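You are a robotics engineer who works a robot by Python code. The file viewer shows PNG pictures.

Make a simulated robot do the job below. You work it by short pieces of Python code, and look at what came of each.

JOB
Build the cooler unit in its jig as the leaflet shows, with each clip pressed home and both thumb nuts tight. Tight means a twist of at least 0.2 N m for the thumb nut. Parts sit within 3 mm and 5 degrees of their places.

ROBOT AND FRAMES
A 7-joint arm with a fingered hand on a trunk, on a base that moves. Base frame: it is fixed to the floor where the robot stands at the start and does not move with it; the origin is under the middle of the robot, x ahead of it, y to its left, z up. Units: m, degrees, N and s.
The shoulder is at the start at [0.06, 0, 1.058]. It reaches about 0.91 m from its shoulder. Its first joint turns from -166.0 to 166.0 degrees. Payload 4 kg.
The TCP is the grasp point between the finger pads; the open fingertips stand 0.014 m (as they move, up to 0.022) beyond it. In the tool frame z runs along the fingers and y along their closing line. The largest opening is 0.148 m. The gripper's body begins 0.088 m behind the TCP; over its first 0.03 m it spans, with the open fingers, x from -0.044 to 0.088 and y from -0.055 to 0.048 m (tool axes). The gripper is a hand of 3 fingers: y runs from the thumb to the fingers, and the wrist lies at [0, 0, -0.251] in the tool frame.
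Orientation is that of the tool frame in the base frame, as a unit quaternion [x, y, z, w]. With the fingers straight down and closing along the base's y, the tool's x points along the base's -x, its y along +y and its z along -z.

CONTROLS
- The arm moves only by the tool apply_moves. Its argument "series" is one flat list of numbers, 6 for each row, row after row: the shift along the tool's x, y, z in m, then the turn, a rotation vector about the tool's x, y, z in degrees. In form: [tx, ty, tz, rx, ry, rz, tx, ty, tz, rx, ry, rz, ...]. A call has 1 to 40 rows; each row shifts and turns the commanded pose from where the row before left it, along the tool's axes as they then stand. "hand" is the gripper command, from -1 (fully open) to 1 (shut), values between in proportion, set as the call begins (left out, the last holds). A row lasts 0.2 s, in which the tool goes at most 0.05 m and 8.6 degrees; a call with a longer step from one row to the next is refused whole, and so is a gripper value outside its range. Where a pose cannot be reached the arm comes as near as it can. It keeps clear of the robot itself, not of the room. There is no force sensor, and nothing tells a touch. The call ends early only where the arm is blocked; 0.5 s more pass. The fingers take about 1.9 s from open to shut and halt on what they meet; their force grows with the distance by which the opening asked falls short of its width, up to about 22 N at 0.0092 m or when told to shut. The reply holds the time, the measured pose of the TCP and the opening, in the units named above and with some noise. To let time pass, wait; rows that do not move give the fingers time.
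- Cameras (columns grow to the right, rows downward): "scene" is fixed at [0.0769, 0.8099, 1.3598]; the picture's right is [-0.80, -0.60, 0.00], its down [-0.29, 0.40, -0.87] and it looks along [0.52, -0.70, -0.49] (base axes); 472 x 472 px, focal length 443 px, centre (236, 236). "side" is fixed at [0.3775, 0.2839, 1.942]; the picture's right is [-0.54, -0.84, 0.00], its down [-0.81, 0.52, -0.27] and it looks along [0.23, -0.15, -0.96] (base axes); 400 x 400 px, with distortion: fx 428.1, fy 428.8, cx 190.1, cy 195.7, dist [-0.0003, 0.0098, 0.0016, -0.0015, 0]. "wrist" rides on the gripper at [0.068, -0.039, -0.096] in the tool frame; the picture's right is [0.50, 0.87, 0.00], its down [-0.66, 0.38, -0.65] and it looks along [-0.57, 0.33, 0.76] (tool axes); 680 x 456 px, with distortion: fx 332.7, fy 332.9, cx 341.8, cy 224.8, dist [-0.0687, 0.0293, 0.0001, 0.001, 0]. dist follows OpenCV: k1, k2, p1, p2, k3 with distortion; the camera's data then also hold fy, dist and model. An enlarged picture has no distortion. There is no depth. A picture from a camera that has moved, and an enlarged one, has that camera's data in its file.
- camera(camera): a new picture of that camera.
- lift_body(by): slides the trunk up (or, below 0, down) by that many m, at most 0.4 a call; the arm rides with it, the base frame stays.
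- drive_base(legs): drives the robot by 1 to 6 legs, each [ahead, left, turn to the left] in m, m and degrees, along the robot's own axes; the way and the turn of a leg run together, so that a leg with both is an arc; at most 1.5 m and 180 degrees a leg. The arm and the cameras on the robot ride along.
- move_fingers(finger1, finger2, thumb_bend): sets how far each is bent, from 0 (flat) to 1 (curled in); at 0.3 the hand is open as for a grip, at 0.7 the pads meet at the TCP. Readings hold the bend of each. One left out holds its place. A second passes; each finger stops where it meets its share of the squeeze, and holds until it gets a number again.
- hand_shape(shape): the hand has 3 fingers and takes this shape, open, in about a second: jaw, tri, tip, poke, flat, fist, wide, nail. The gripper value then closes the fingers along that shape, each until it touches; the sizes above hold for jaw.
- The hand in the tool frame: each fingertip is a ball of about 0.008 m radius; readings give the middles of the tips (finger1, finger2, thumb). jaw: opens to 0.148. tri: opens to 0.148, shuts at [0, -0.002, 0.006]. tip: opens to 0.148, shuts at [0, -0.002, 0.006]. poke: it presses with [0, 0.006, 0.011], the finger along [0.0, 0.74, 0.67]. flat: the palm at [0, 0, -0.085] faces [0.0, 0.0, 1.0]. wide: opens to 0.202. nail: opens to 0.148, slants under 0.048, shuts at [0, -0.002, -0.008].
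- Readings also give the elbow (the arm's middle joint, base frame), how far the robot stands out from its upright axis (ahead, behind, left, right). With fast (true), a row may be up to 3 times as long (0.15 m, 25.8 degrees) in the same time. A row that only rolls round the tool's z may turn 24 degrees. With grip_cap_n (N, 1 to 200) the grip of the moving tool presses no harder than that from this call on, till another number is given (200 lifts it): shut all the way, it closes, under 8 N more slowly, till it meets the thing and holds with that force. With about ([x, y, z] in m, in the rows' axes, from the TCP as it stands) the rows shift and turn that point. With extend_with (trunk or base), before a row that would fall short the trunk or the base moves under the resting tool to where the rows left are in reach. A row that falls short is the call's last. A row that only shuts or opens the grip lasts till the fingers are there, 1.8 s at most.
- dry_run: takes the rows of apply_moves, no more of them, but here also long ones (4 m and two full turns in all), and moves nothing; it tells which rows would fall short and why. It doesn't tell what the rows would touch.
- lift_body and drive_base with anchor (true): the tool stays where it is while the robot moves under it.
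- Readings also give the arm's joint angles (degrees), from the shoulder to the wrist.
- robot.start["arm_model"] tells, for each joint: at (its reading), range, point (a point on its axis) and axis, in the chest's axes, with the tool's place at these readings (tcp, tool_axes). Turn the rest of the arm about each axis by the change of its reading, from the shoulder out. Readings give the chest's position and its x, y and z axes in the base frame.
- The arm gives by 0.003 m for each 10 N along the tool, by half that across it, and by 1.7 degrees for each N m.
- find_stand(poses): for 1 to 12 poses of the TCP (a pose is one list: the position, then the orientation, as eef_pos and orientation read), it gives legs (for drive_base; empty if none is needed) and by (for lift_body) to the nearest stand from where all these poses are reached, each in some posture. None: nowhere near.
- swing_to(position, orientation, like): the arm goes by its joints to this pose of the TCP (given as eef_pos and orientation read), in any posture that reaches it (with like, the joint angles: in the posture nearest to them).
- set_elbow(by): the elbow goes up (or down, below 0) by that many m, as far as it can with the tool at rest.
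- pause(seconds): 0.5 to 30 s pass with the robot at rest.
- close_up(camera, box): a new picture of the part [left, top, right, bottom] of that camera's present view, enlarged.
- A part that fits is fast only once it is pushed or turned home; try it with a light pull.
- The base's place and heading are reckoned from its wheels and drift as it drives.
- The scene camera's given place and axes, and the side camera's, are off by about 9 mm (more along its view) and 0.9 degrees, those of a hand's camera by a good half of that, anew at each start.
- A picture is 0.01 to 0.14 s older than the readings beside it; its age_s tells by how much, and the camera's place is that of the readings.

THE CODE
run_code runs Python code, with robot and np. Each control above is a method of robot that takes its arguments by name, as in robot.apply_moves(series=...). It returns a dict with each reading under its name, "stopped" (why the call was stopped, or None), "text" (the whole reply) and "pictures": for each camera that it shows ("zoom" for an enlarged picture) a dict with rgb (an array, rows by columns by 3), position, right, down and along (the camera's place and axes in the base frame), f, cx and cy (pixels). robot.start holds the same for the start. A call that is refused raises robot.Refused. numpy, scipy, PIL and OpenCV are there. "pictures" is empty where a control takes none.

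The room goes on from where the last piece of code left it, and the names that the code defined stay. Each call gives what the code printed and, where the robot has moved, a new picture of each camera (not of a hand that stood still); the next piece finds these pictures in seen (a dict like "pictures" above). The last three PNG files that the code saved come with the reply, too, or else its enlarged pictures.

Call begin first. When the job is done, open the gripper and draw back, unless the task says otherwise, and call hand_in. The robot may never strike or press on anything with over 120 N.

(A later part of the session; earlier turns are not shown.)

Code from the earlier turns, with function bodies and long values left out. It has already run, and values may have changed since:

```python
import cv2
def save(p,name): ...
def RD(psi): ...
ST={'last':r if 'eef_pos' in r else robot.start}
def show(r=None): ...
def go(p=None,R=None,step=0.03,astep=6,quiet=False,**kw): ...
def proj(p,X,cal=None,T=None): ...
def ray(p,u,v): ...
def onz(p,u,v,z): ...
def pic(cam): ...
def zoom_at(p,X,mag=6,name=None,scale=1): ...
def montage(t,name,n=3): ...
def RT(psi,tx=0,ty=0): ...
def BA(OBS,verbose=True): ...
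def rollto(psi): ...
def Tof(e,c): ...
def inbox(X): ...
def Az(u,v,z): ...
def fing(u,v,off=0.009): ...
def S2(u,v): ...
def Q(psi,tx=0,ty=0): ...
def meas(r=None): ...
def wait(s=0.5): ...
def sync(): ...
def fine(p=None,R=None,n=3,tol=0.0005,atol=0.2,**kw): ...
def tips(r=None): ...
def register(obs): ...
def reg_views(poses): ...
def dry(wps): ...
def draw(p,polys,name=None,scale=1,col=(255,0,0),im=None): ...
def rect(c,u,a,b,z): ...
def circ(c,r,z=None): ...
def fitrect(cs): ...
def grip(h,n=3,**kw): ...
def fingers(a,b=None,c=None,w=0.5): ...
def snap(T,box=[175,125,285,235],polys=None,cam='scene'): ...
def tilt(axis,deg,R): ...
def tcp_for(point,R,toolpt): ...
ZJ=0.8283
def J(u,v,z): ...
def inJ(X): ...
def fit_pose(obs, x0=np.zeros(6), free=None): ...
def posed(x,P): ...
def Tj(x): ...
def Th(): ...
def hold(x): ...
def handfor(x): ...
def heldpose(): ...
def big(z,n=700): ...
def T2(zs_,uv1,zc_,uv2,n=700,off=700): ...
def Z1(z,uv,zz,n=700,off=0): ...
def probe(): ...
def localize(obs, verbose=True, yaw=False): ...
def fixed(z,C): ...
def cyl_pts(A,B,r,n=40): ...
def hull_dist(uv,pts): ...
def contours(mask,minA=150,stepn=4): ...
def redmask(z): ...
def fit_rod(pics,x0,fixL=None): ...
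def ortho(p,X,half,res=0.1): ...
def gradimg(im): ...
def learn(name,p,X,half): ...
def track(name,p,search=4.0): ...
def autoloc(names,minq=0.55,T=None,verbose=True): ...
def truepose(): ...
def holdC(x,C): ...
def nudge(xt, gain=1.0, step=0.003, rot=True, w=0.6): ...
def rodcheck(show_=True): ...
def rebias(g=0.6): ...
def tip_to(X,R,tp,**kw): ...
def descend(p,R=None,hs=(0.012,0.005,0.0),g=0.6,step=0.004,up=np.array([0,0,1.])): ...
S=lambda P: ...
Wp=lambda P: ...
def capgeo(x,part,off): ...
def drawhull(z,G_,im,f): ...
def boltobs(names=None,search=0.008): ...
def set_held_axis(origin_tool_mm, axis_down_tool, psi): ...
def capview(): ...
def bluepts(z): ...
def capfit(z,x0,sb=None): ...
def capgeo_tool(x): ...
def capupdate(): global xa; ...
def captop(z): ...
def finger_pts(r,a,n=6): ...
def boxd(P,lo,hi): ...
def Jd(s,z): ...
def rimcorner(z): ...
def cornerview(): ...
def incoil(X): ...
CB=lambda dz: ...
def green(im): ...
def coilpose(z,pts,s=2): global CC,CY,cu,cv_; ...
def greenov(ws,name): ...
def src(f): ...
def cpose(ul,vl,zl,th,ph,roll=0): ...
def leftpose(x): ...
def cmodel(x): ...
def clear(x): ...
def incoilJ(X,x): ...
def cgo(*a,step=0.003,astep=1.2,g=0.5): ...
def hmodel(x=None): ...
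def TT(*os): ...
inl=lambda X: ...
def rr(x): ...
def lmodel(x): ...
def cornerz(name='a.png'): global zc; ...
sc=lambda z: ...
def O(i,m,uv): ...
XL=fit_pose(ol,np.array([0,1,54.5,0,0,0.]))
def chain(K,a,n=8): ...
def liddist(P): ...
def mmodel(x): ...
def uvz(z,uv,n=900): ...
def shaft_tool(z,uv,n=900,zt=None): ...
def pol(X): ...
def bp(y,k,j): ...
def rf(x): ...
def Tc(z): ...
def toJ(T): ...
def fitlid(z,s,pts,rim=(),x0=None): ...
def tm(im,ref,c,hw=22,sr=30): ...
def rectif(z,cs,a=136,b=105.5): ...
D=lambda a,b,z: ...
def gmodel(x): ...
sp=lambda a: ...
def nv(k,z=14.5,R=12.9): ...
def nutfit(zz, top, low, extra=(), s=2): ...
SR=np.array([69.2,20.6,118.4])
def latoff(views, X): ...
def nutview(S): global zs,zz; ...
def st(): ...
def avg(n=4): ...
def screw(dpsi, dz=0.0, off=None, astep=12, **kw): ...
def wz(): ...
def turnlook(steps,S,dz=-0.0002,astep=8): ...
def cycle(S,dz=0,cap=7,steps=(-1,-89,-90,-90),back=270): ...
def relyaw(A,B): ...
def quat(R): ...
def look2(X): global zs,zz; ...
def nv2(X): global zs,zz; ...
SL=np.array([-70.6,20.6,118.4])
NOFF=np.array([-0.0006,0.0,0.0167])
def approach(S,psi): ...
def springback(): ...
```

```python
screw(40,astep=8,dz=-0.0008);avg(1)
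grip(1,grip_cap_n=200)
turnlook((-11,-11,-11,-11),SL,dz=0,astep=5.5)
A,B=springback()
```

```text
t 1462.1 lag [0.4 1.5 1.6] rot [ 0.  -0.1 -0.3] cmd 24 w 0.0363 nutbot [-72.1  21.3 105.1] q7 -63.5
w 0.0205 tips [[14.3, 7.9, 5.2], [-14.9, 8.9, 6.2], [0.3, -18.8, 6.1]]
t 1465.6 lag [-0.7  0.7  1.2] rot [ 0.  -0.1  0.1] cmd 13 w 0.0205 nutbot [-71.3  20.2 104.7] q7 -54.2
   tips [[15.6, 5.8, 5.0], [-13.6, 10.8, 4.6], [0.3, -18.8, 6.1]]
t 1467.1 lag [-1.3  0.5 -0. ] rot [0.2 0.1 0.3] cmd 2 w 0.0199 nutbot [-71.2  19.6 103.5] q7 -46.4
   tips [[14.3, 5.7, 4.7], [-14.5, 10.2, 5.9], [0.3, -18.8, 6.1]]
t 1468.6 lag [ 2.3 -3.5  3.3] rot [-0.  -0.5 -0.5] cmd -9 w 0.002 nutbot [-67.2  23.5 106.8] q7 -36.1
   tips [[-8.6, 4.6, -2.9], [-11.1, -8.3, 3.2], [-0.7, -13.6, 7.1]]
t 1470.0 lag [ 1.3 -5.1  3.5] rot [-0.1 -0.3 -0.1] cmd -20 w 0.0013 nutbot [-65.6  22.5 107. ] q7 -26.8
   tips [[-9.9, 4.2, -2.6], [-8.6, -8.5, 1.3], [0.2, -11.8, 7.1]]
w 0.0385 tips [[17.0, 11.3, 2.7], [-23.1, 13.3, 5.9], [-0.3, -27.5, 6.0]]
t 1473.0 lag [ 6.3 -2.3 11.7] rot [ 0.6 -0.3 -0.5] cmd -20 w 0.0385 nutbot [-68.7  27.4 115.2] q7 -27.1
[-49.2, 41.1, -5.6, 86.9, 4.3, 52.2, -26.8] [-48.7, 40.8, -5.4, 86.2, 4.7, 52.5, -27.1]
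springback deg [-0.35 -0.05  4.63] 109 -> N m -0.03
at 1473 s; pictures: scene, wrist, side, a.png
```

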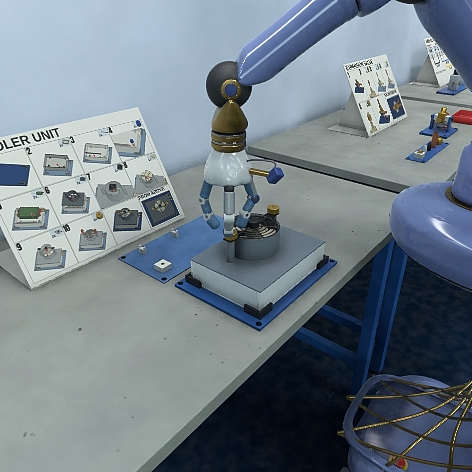

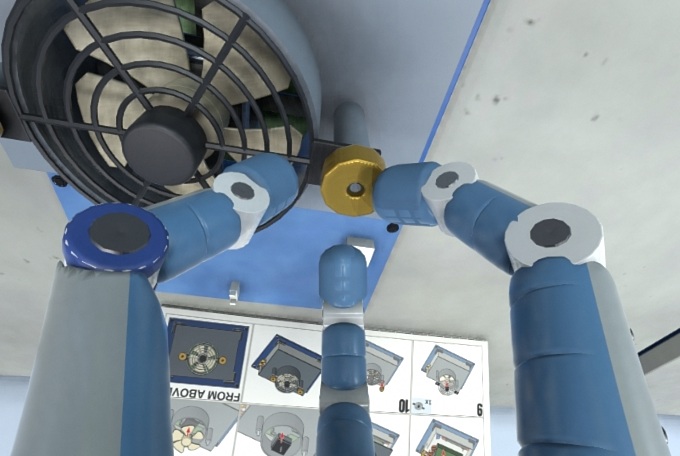

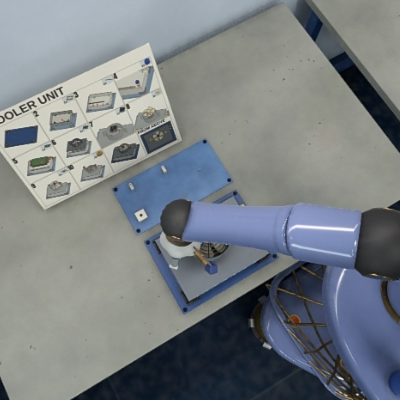

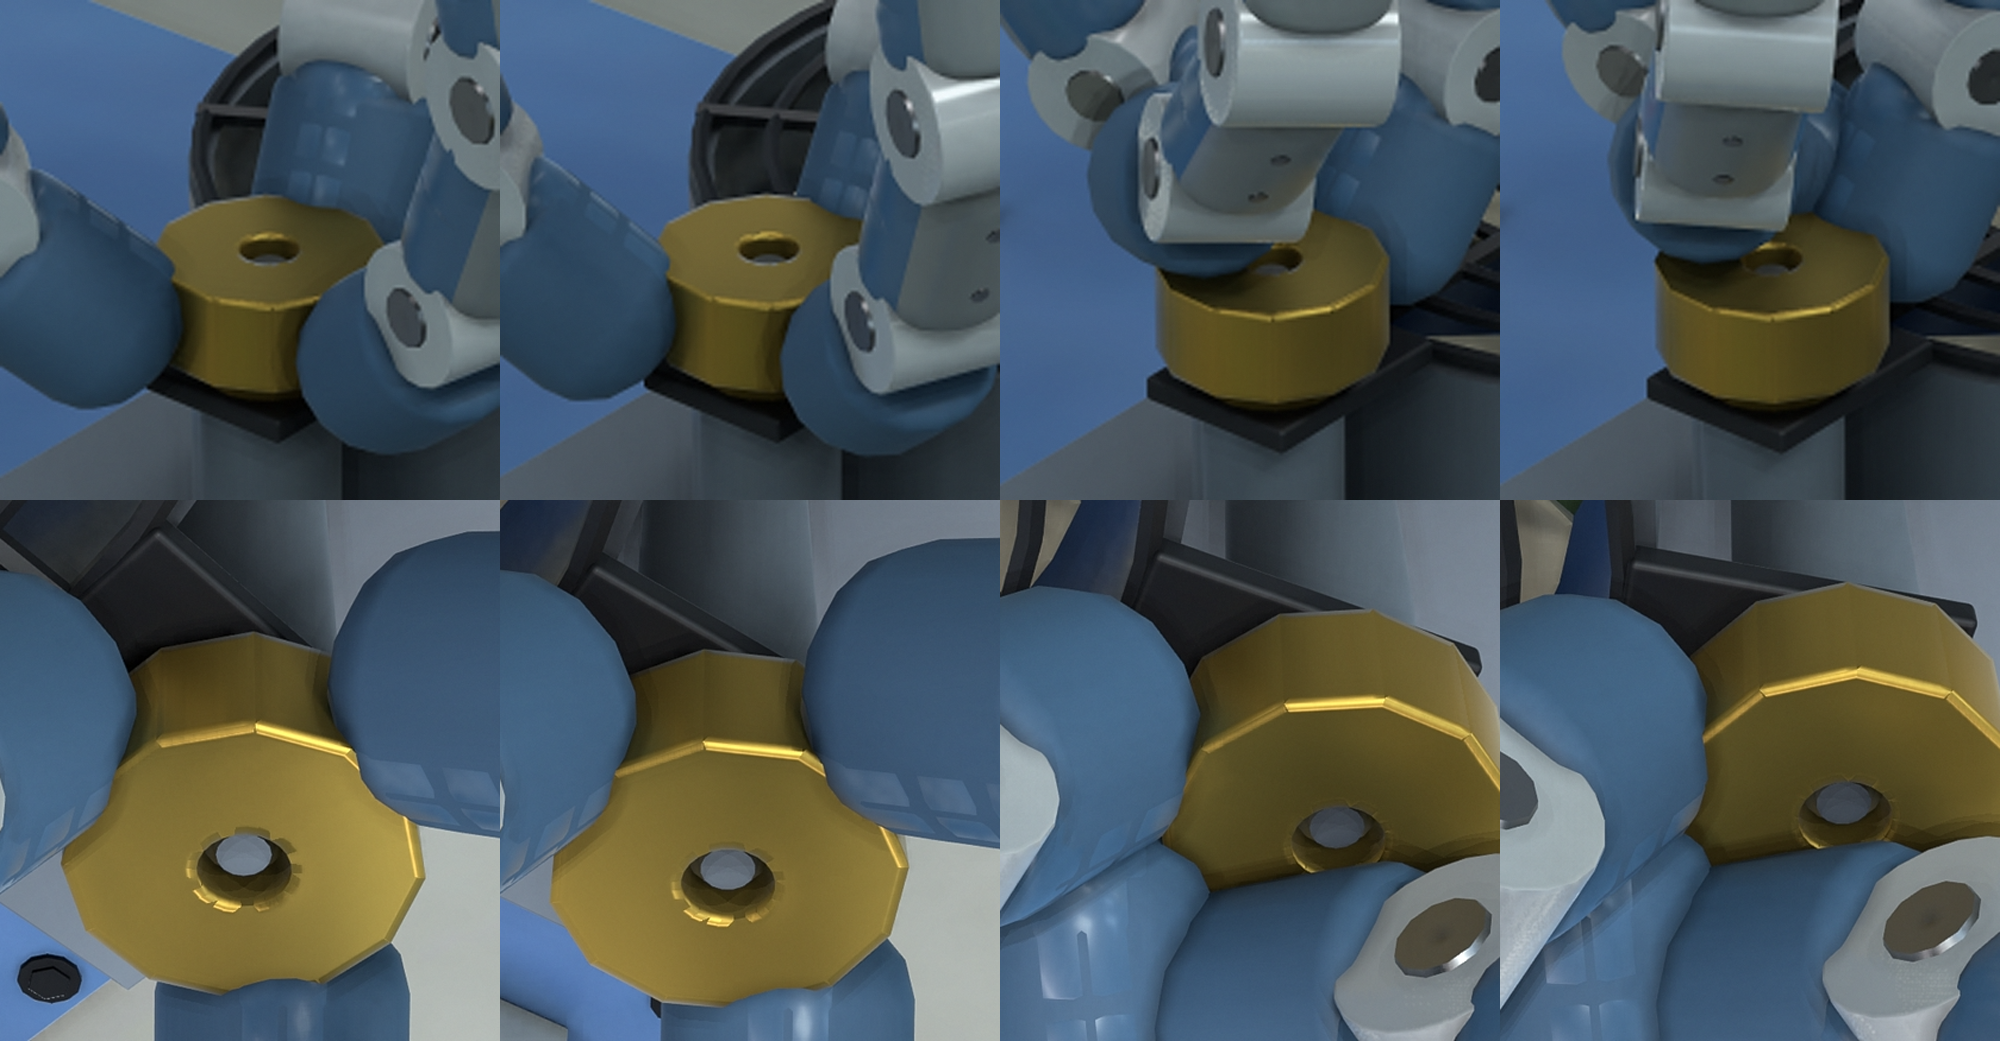

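```python
print(ST['p'],meas()[0])
go(ST['p']+[0.003,-0.001,0.016],step=0.008);go(ST['p']+[0,0,0.04],step=0.01);wait();show()
print((np.array(ST['last']['fingertips'])*1000).round(1).tolist())
go(ST['p']+[0,0,0.04],step=0.02,quiet=True)
go([0.56,-0.12,1.08],-20,hand=0.3);ST['psi']=-20;wait()
ps=pic('scene');pd_=pic('side')
z1=zoom_at(ps,J(0,0,50),3);z2=zoom_at(pd_,J(0,0,50),2.8)
save(np.hstack([big(z1,900),big(z2,900)]),'a.png')
```

```text
[0.5293 0.2107 0.9485] [0.5356 0.2084 0.9602]
t 1474.1 pos [0.5321 0.2099 0.9645] yaw -20.1 err mm [-0.2  0.2 -0. ] deg [ 0.2 -0.  -0.1] w 0.0383 q [-49.0, 40.3, -5.3, 85.7, 4.4, 54.0, -27.0]
t 1475.3 pos [0.5332 0.2131 1.0024] yaw -20.1 err mm [ 0.9  3.4 -2.1] deg [ 0.2 -0.  -0.1] w 0.038 q [-48.9, 37.5, -5.3, 83.2, 3.9, 59.3, -26.6]
t 1475.8 pos [0.533  0.213  1.0022] yaw -20.1 err mm [ 0.7  3.3 -2.3] deg [ 0.2  0.1 -0.1] w 0.038 q [-48.9, 37.5, -5.3, 83.2, 3.9, 59.3, -26.6]
[[22.8, 13.4, 6.1], [-23.1, 13.3, 5.9], [-0.3, -27.5, 6.0]]
t 1479.5 pos [ 0.5592 -0.1206  1.0805] yaw -20.1 err mm [-0.8 -0.6  0.5] deg [ 0.4  0.1 -0.1] w 0.0525 q [-18.2, 11.3, -13.3, 109.8, 3.4, 59.2, -65.9]
at 1480 s; pictures: scene, wrist, side, a.png
```

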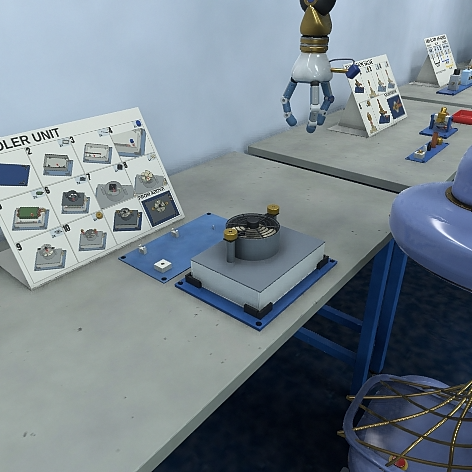

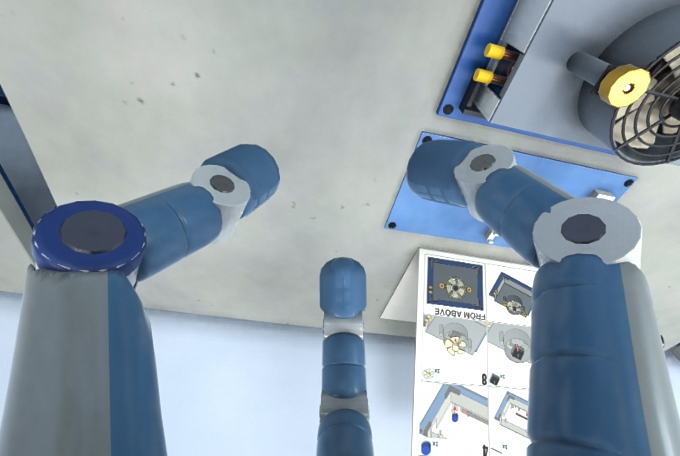

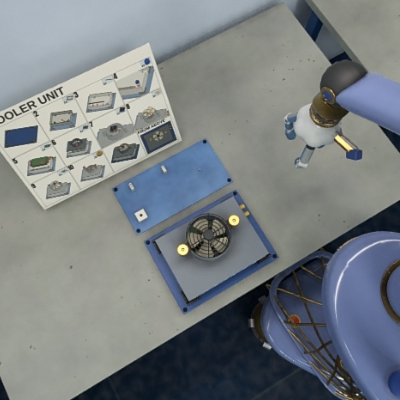

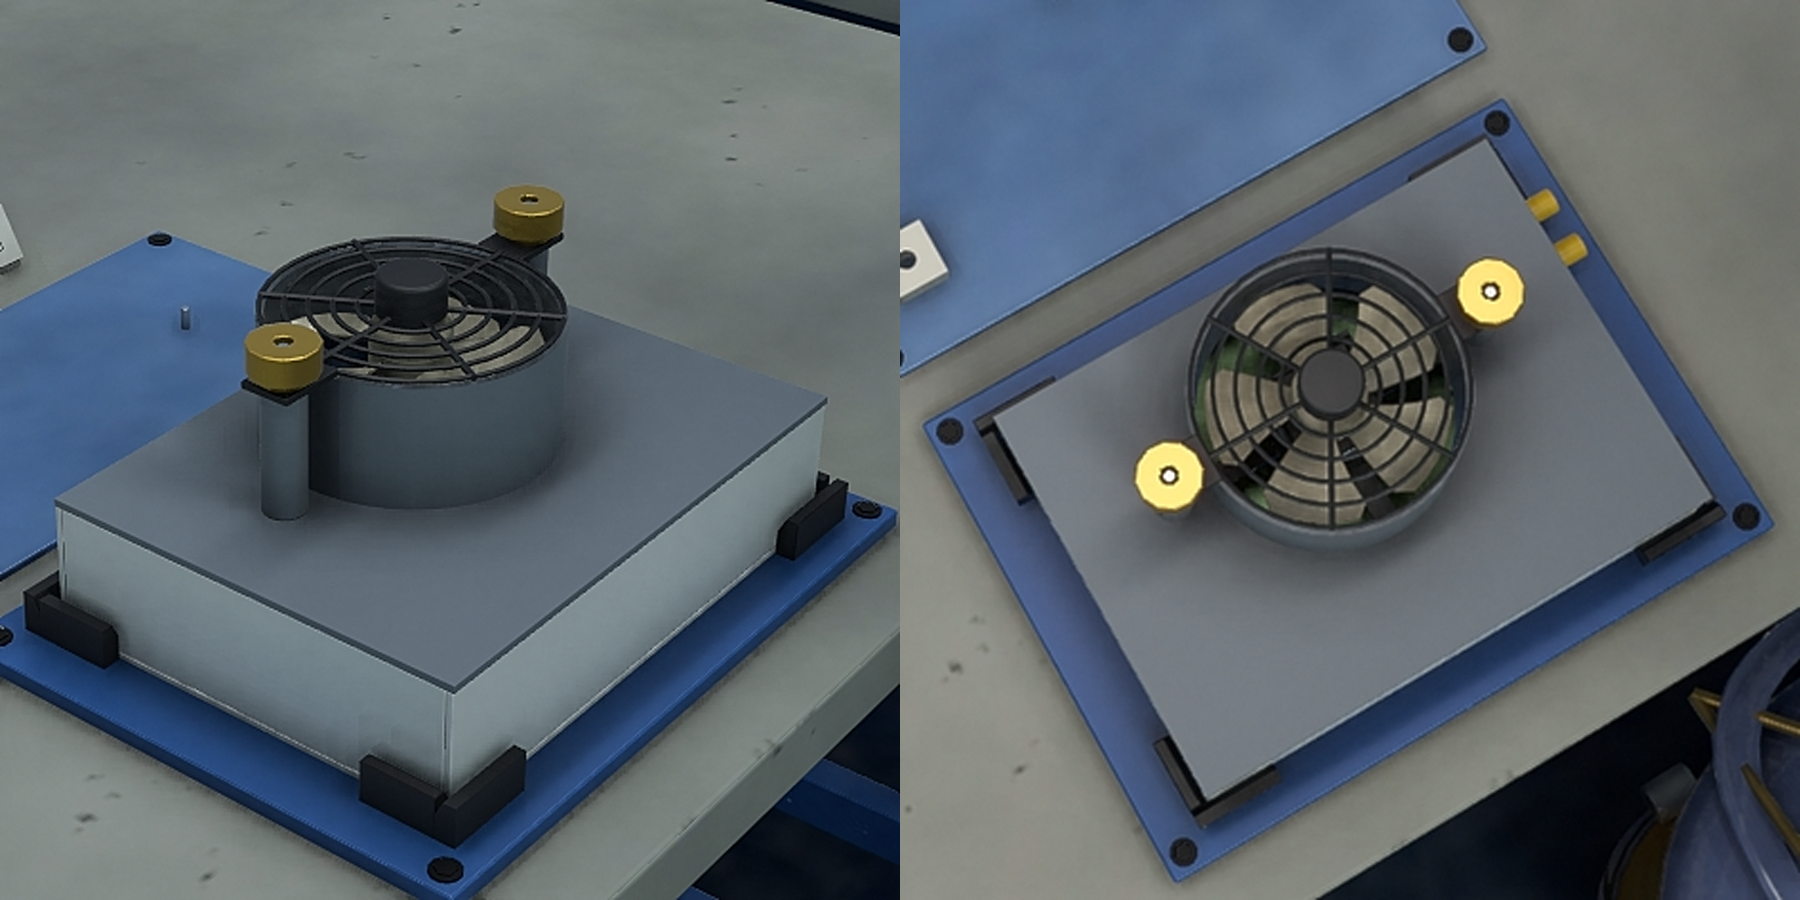

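```python
SR2=np.array([68.3,19.8,118.4])
pt=approach(SR2,-10)
```

```text
t 1488.1 lag [-0.5 -0.2  0.5] rot [ 0.   0.3 -0.4] cmd -10 w 0.0372 nutbot [ 68.5  19.2 110.1] q7 -48.2
[ 69.6   18.8  111.5   -0.51  -0.32 -53.  ]
at 1488 s; pictures: scene, wrist, side, a.png
```

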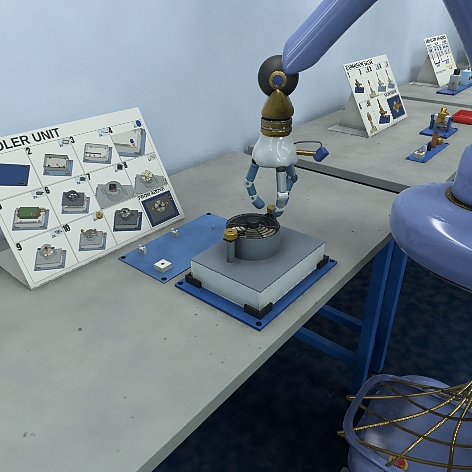

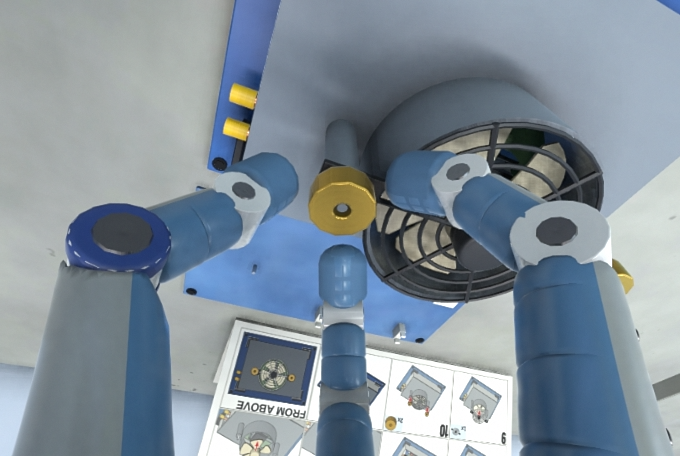

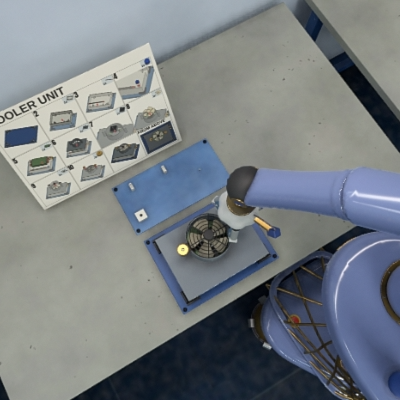

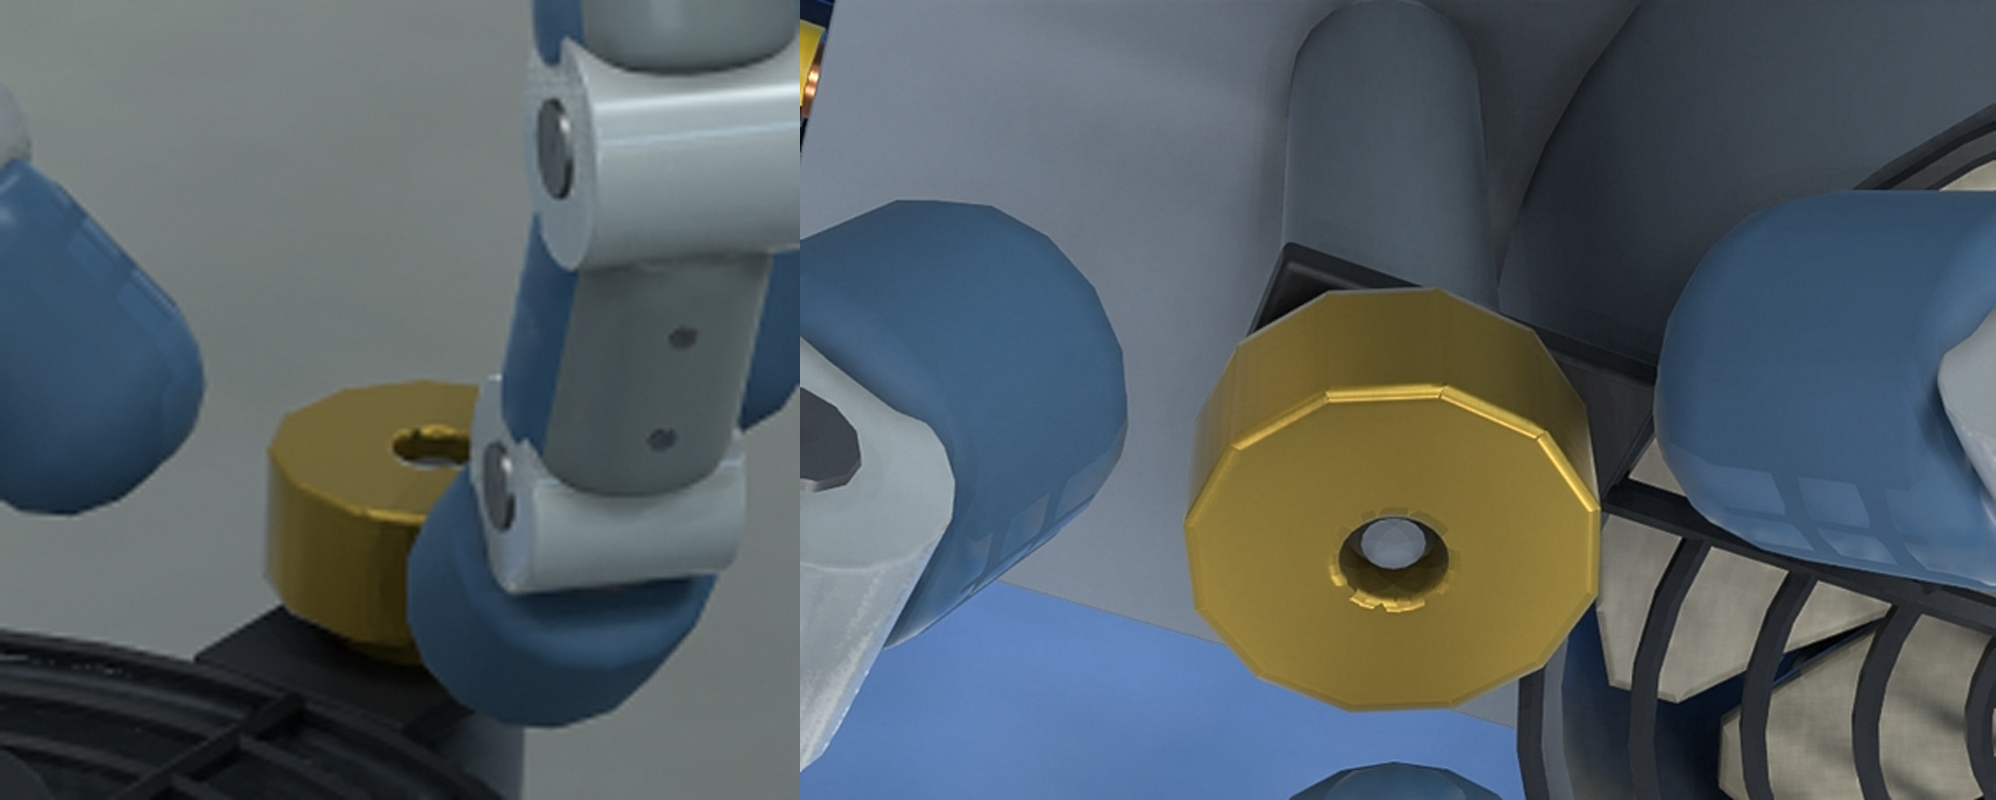

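```python
go(ST['p']+[0,0,-0.0065],step=0.002,quiet=True);avg(1);nutview(SR);save(cv2.imread('a.png')[:,:,::-1],'b.png')
grip(1,grip_cap_n=200)
turnlook((-0.5,-7,-6),SR,dz=0,astep=4)
```

```text
t 1489.7 lag [0.6 1.7 0.3] rot [ 0.   0.3 -0.4] cmd -10 w 0.0369 nutbot [ 66.6  20.2 103.4] q7 -49.4
[ 68.4   20.1  104.    -0.42  -0.35 -52.98]
w 0.0213 tips [[15.4, 9.5, 5.7], [-13.5, 9.1, 4.2], [-0.4, -18.4, 5.7]]
t 1493.2 lag [1.6 0.5 0.6] rot [-0.1  0.6  0.3] cmd -10.5 w 0.0213 nutbot [ 67.8  21.2 103.7] q7 -49.5
   tips [[15.4, 9.5, 5.7], [-13.5, 9.1, 4.2], [-0.4, -18.4, 5.7]]
t 1494.6 lag [-0.1 -0.6 -0.1] rot [0.1 0.1 0.2] cmd -17.5 w 0.0213 nutbot [ 68.9  19.7 103. ] q7 -43.5
   tips [[16.4, 8.7, 5.1], [-13.0, 10.8, 5.0], [0.4, -16.6, 4.9]]
t 1496.0 lag [ 0.1 -1.1 -0. ] rot [0.1 0.3 0.6] cmd -23.5 w 0.0214 nutbot [ 69.3  19.9 103.1] q7 -38.9
   tips [[17.0, 8.4, 5.4], [-11.4, 11.2, 4.9], [0.4, -16.6, 4.9]]
at 1496 s; pictures: scene, wrist, side, b.png, a.png
```

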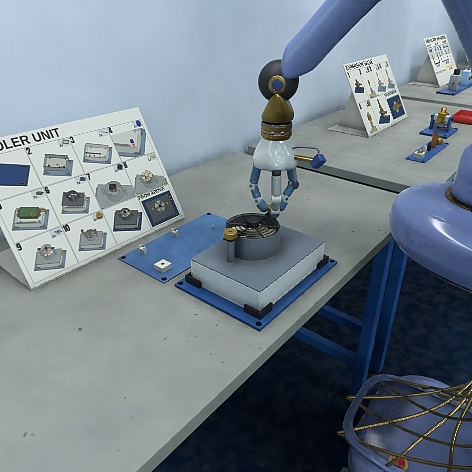

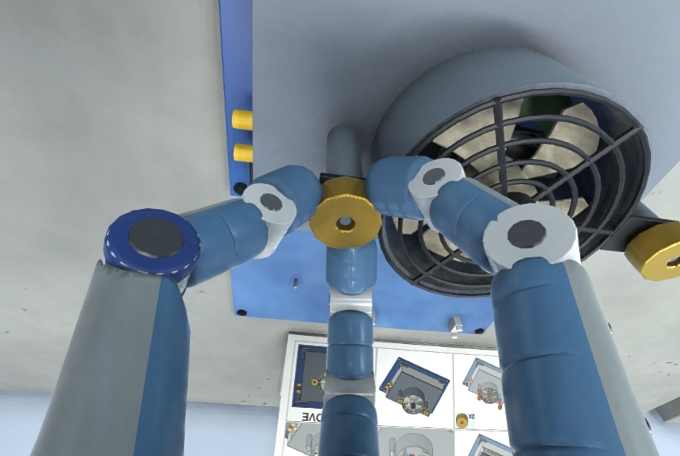

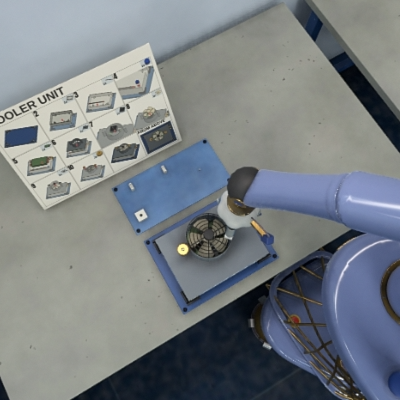

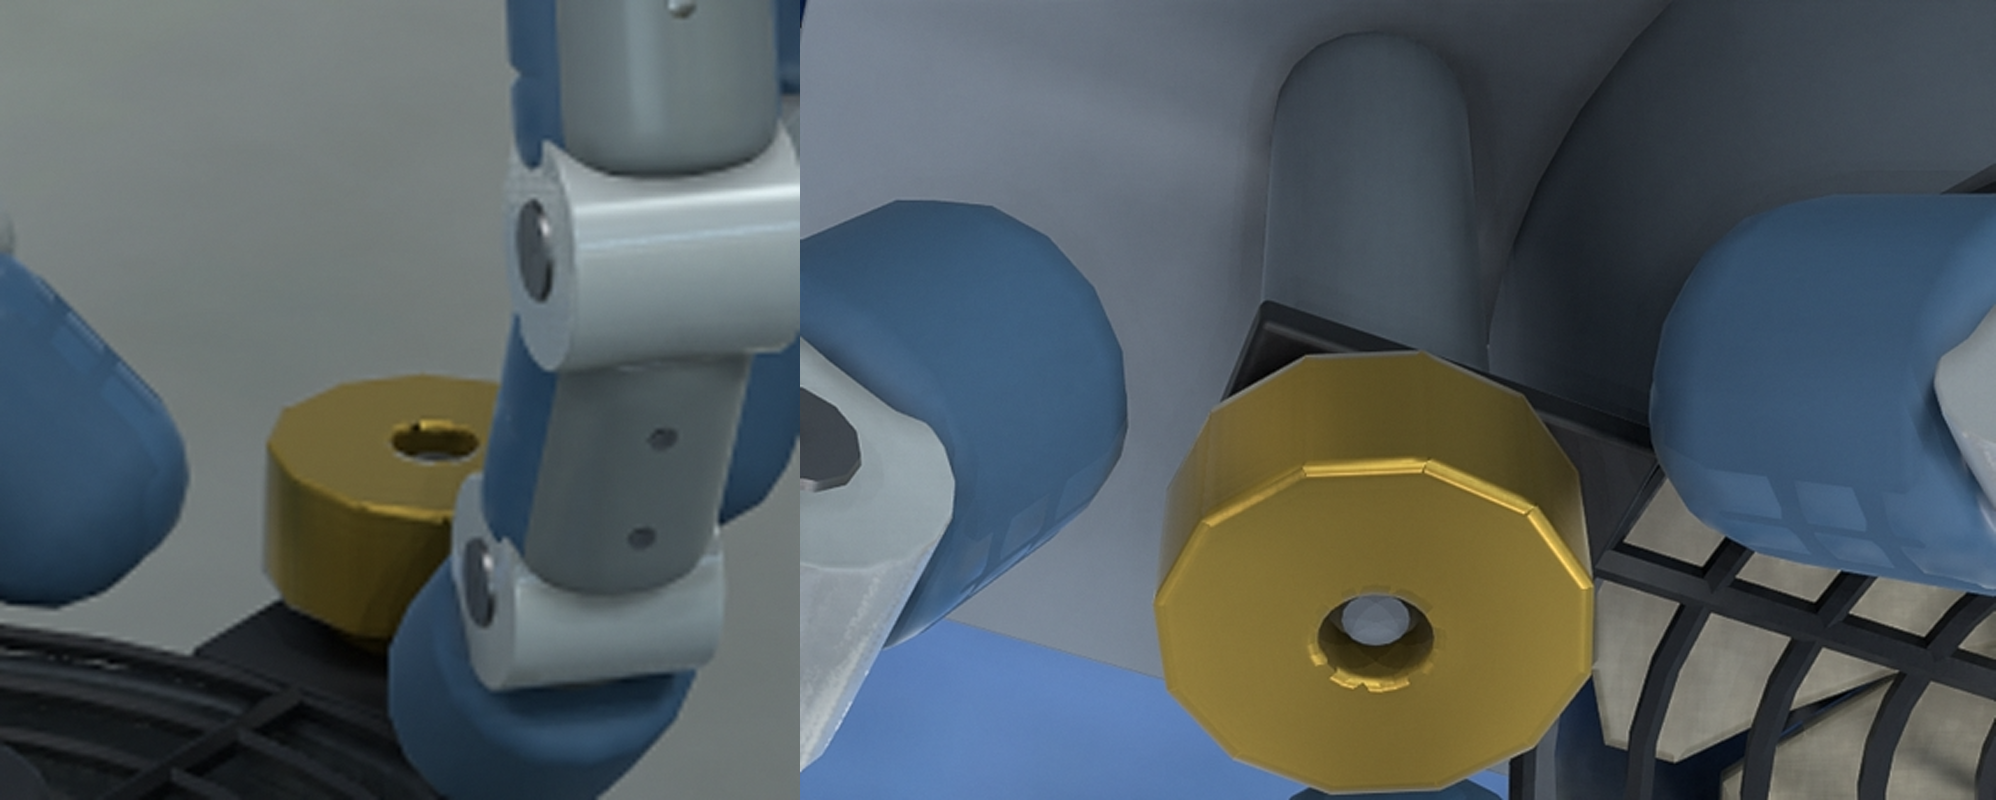

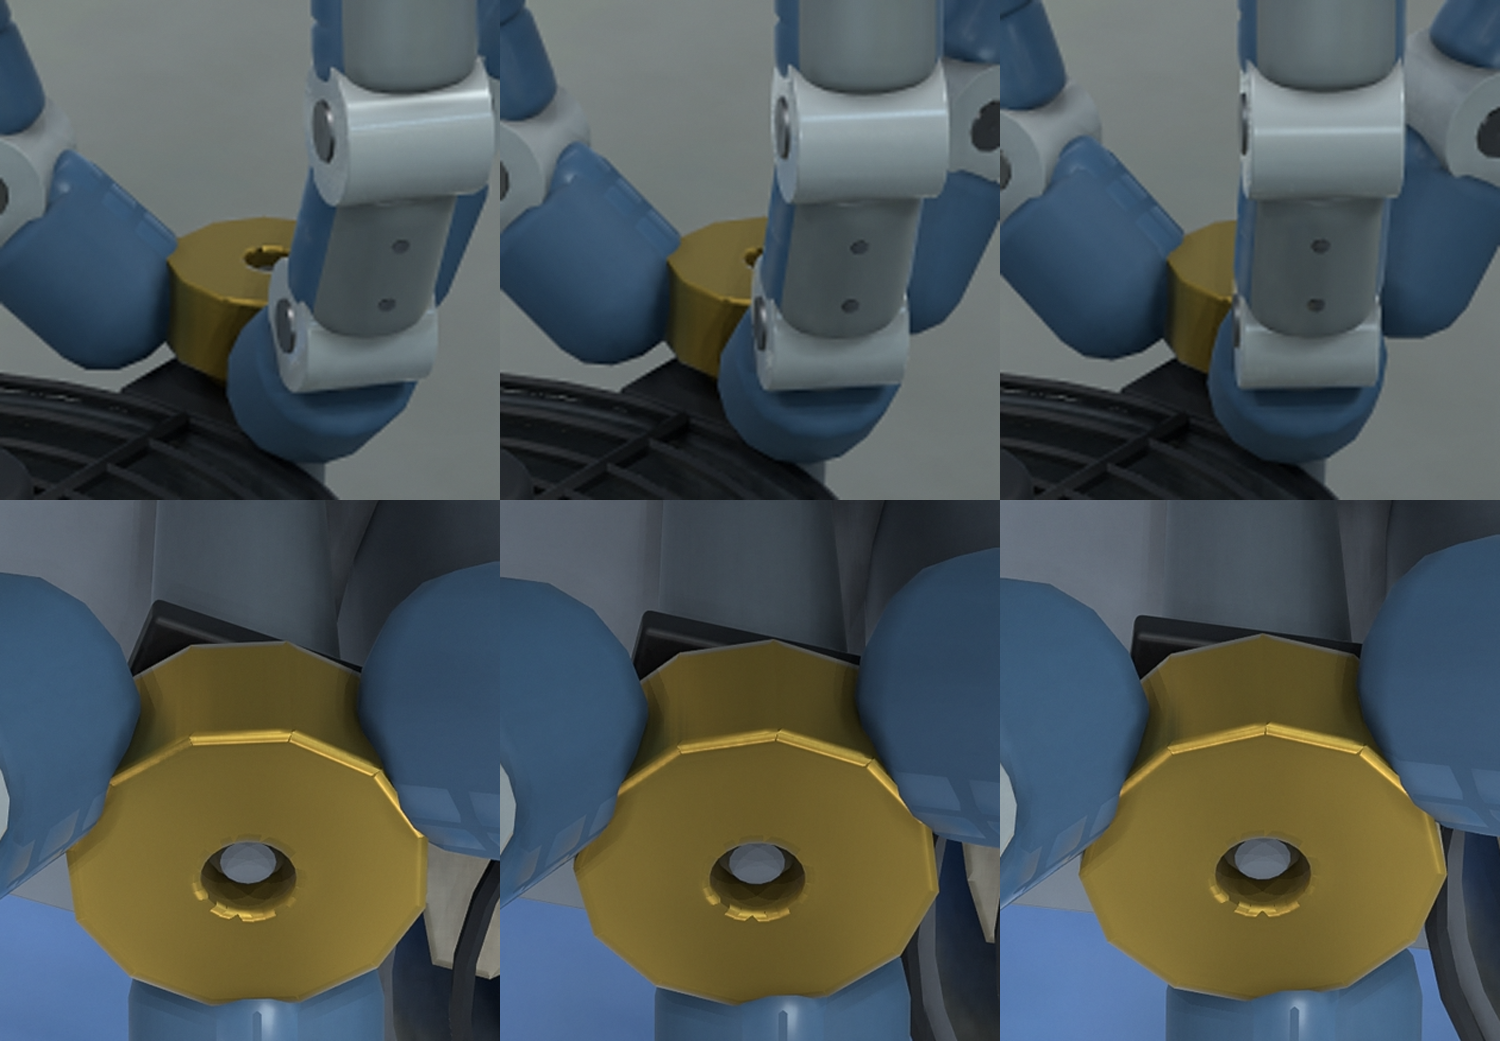

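```python
def sb_fit(A,B,S):
    # fit yaw about the tool axis plus a small shift from features on the leaflet/tray and the nut
    g0=cv2.cvtColor(A['rgb'],cv2.COLOR_RGB2GRAY);g1=cv2.cvtColor(B['rgb'],cv2.COLOR_RGB2GRAY)
    m=np.zeros(g0.shape,np.uint8);m[345:450,200:305]=255;m[345:450,385:480]=255
    p0=cv2.goodFeaturesToTrack(g0,200,0.01,6,mask=m);p1,s,e=cv2.calcOpticalFlowPyrLK(g0,g1,p0,None,winSize=(15,15))
    k=s.ravel()==1;p0,p1=p0[k,0],p1[k,0]
    o,d=ray(A,343,222);n0=np.array([[proj(A,J(S[0],S[1],119))]],np.float32)
    # nut hole: darkest blob centre near the image centre, then tracked
    c=np.float32([[[343,222]]]);c1,_,_=cv2.calcOpticalFlowPyrLK(g0,g1,c,None,winSize=(23,23),maxLevel=2)
    def az(uv): d=ray(A,*uv)[1];return np.arctan2(d[1],d[0])
    shift=(az(c1[0,0])-az(c[0,0]))*0.078;th=[]
    for a,b in zip(p0,p1):
        o,d=ray(A,*a);L=(0.83-o[0])/d[0]*np.hypot(d[0],d[1])
        th.append(np.degrees(((az(b)-az(a))*L-shift)/(L-0.078)))
    print('nut shift mm',round(shift*1000,2),'yaw springback',np.percentile(th,[25,50,75]).round(2),'-> N m',round(np.median(th)/1.7,2))
A,B=springback();sb_fit(A,B,SR);nutview(SR)
```

```text
w 0.0372 tips [[24.1, 13.4, 6.0], [-23.0, 12.6, 6.2], [-0.5, -26.7, 6.1]]
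t 1498.8 lag [ 0.1 -0.3  0.4] rot [0.  0.1 0.2] cmd -23.5 w 0.0372 nutbot [ 68.6  19.9 103.5] q7 -38.3
[-40.0, 29.0, -8.4, 110.5, 6.6, 41.1, -38.9] [-40.2, 29.0, -8.6, 110.4, 6.7, 41.1, -38.3]
springback deg [0.31 0.32 0.35] 65 -> N m 0.19
nut shift mm -0.87 yaw springback [0.54 0.55 0.58] -> N m 0.32
[ 70.    20.4  104.3   -0.28  -0.08 -66.1 ]
at 1499 s; pictures: scene, wrist, side, a.png
```

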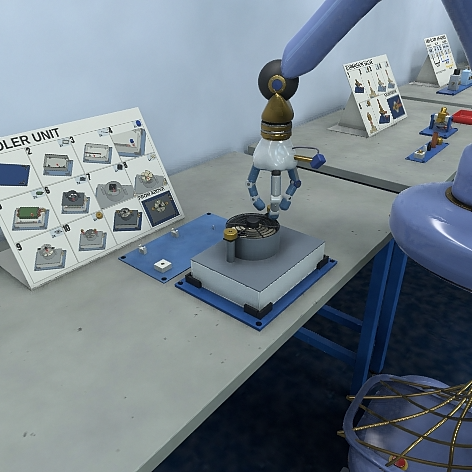

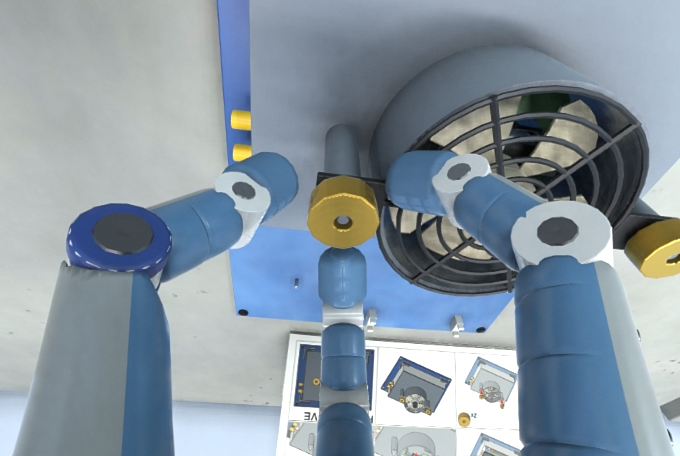

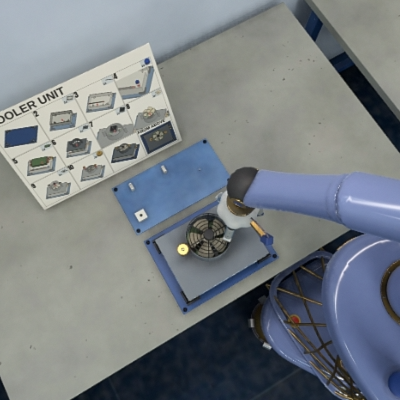

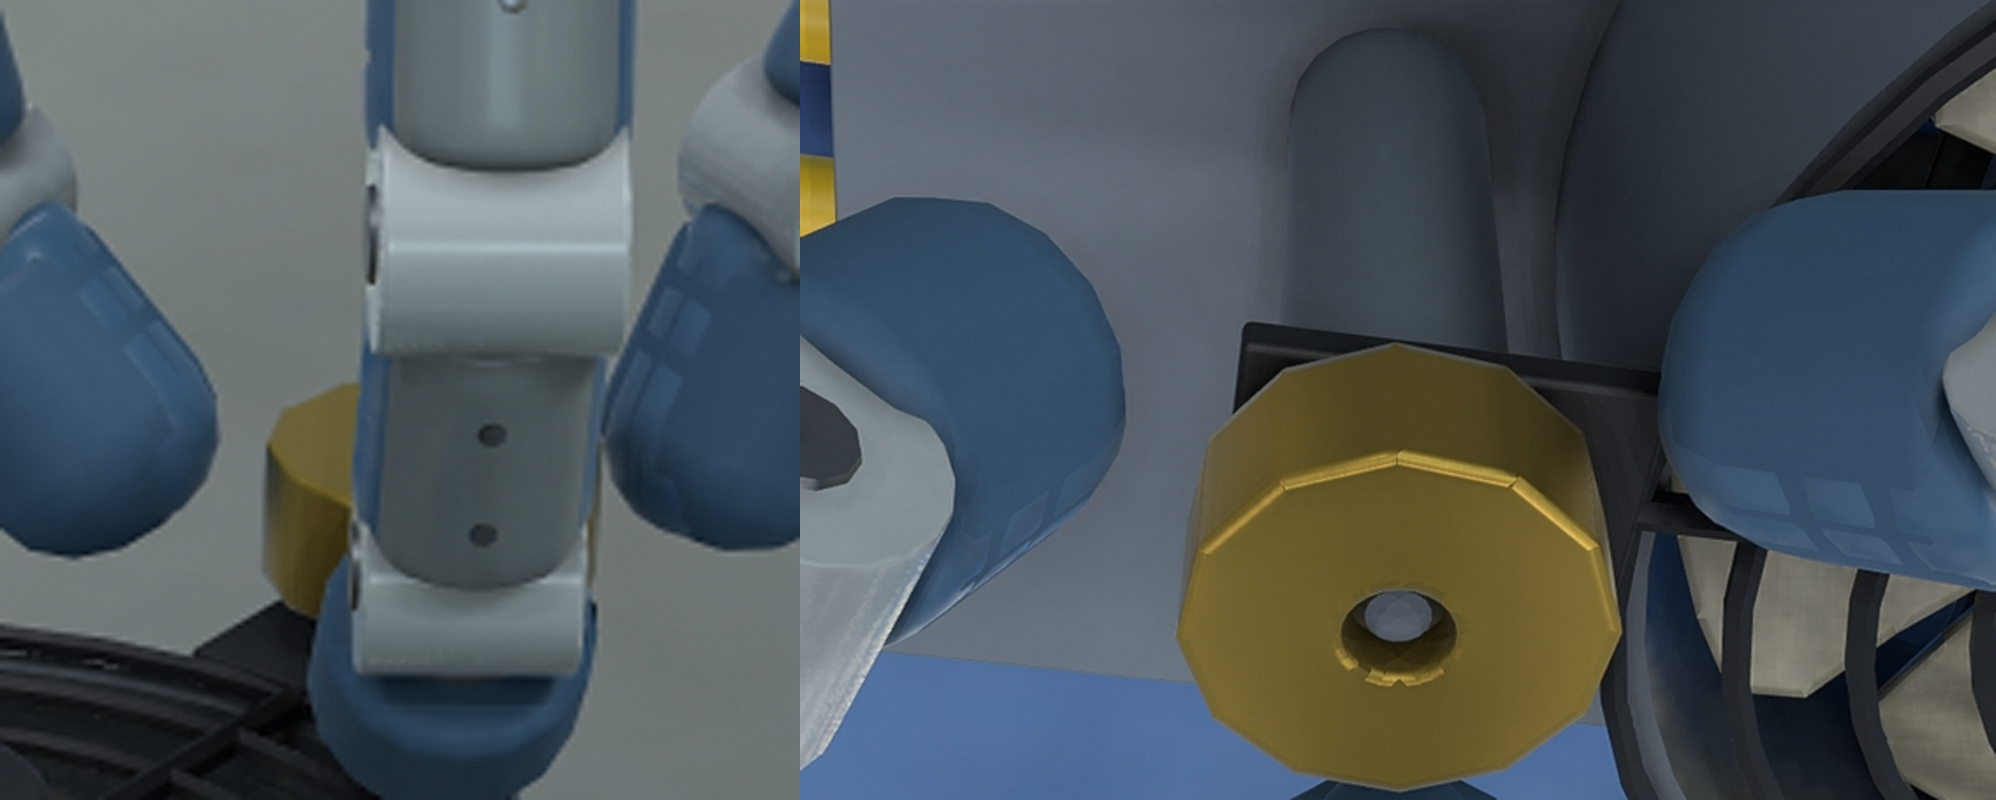

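```python
go(ST['p']+[0,0,0.03],step=0.01,quiet=True);go(ST['p']+[0,0,0.06],step=0.025,quiet=True)
go([0.56,-0.12,1.08],-20,hand=0.3,quiet=True);ST['psi']=-20;wait()
ps=pic('scene');pd_=pic('side')
print(XL)
CS=[(-1,1),(1,1),(-1,-1),(1,-1)]
zc=[zoom_at(pd_,J(sx*116,sy*85,35),mag=10) for sx,sy in CS]+[zoom_at(ps,J(sx*116,sy*85,35),mag=9) for sx,sy in ((-1,1),(-1,-1),(1,-1))]
montage([big(z,480) for z in zc],'a.png',4)
```

```text
[-0.1571  0.6505 55.0959  0.0144 -0.0093 -0.0161]
at 1503 s; pictures: scene, wrist, side, a.png
```

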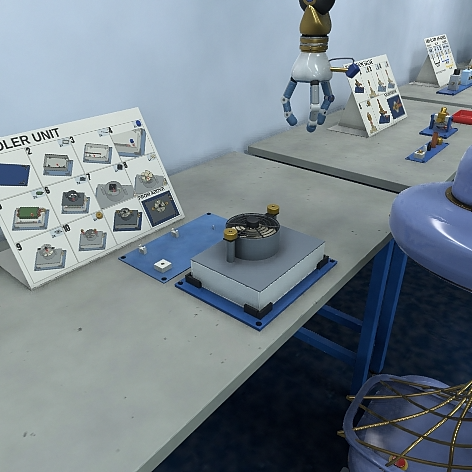

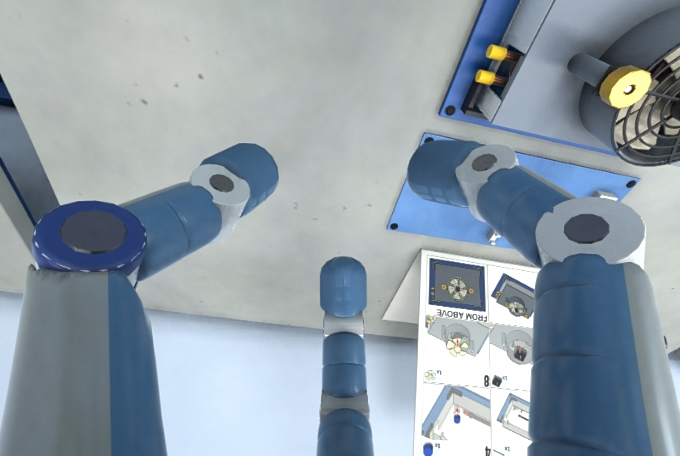

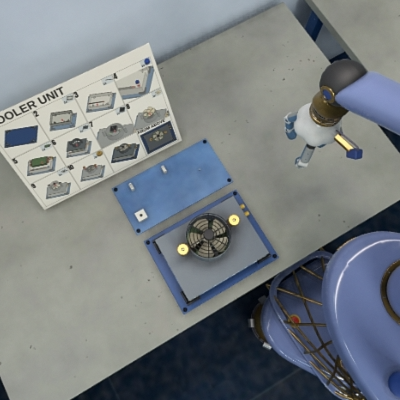

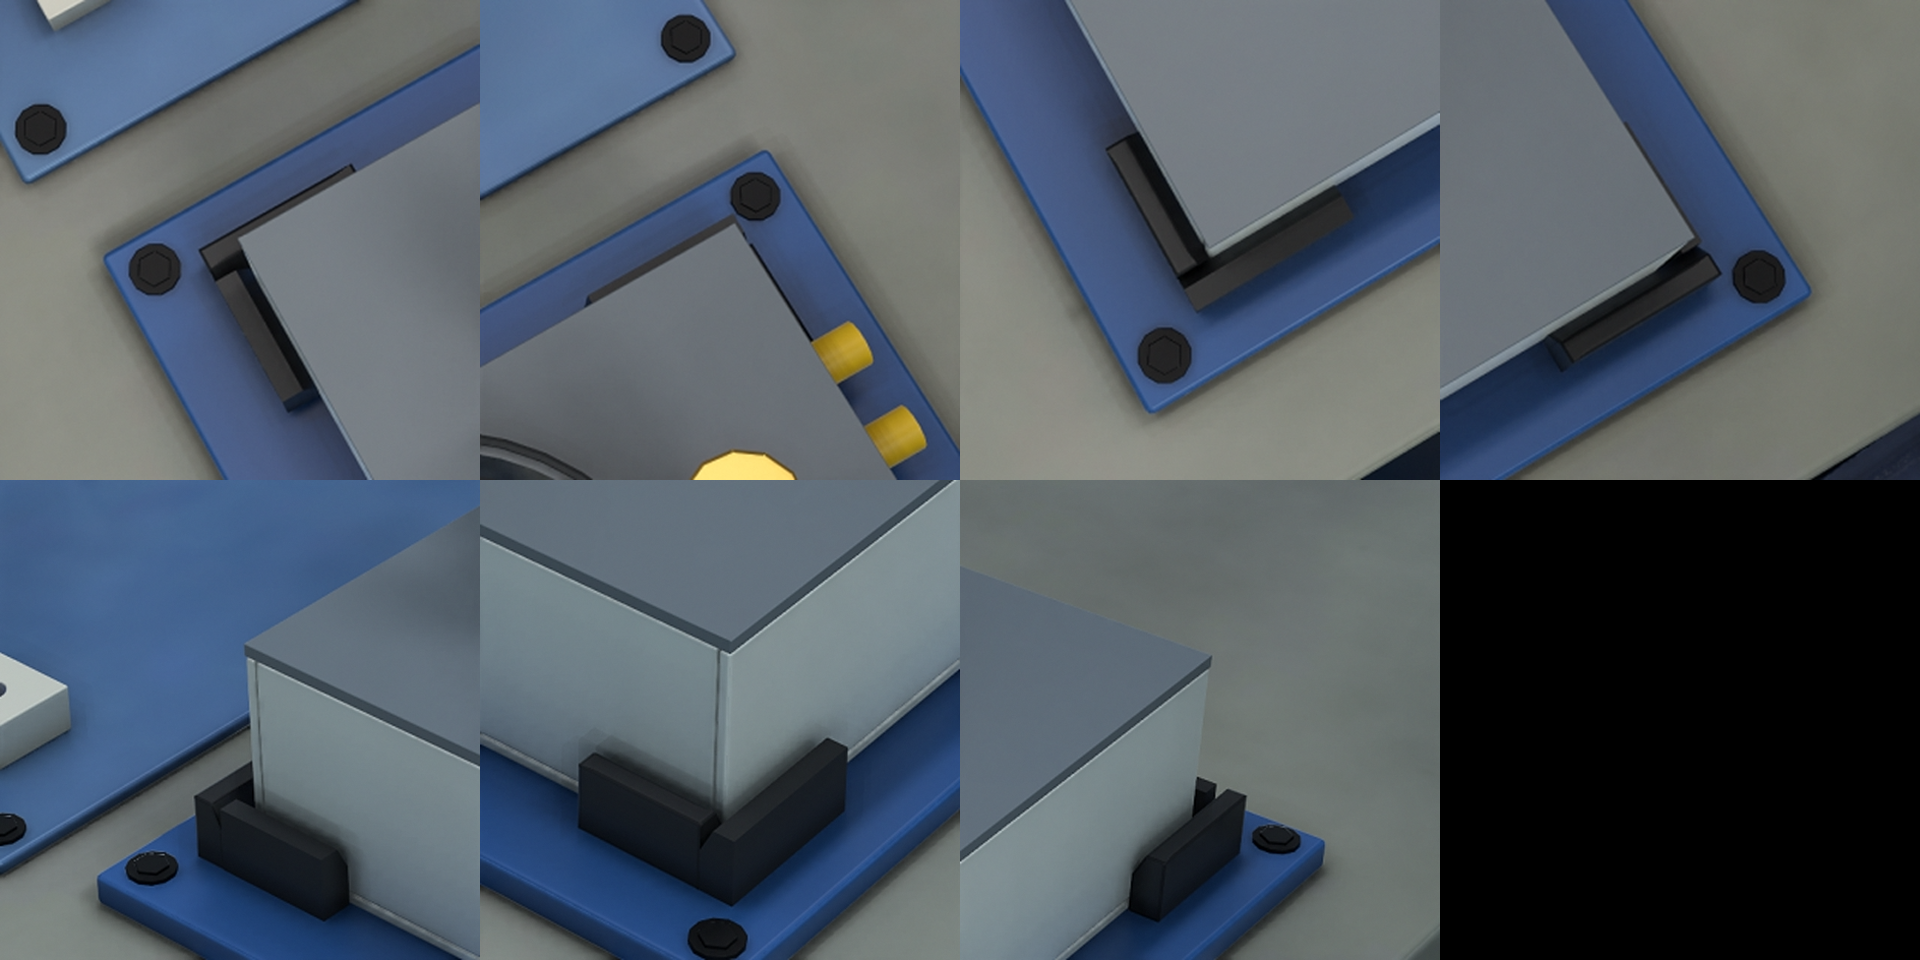

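```python
sd=480/zc[0]['rgb'].shape[0];sc=480/zc[4]['rgb'].shape[0]
ob=[(zc[0],sd,(-115,84.6,0),(238,238)),(zc[1],sd,(115,84.6,0),(735-480,224)),(zc[2],sd,(-115,-84.6,0),(1209-960,246)),(zc[3],sd,(115,-84.6,0),(1696-1440,239)),
    (zc[4],sc,(-115,84.6,0),(245,646-480)),(zc[5],sc,(-115,-84.6,0),(731-480,642-480)),(zc[6],sc,(115,-84.6,0),(1212-960,657-480))]
x=fit_pose(ob,XL.copy());print(x)
# bolts as a check of the cameras' registration
for z,s_,uv in [(zc[0],sd,(154,269)),(zc[1],sd,(755-480,196)),(zc[2],sd,(1164-960,355)),(zc[3],sd,(1758-1440,277))]:
    print(inJ(onz(z,uv[0]/s_,uv[1]/s_,ZJ+0.001)).round(1))
```

```text
pose [-0.95 -1.19 54.82  0.03 -0.01 -0.08] res [ 0.3  0.4  0.4  0.3 -0.2  0.1 -0.4 -0.6  0.2 -0.2 -0.3  0.  -0.1 -0.1]
[-0.9523 -1.1888 54.8166  0.0308 -0.0055 -0.077 ]
[-134.1   98.2    1. ]
[134.  98.   1.]
[-134.1  -97.8    1. ]
[133.8 -98.1   1. ]
at 1503 s; pictures: none, as the robot has not moved
```

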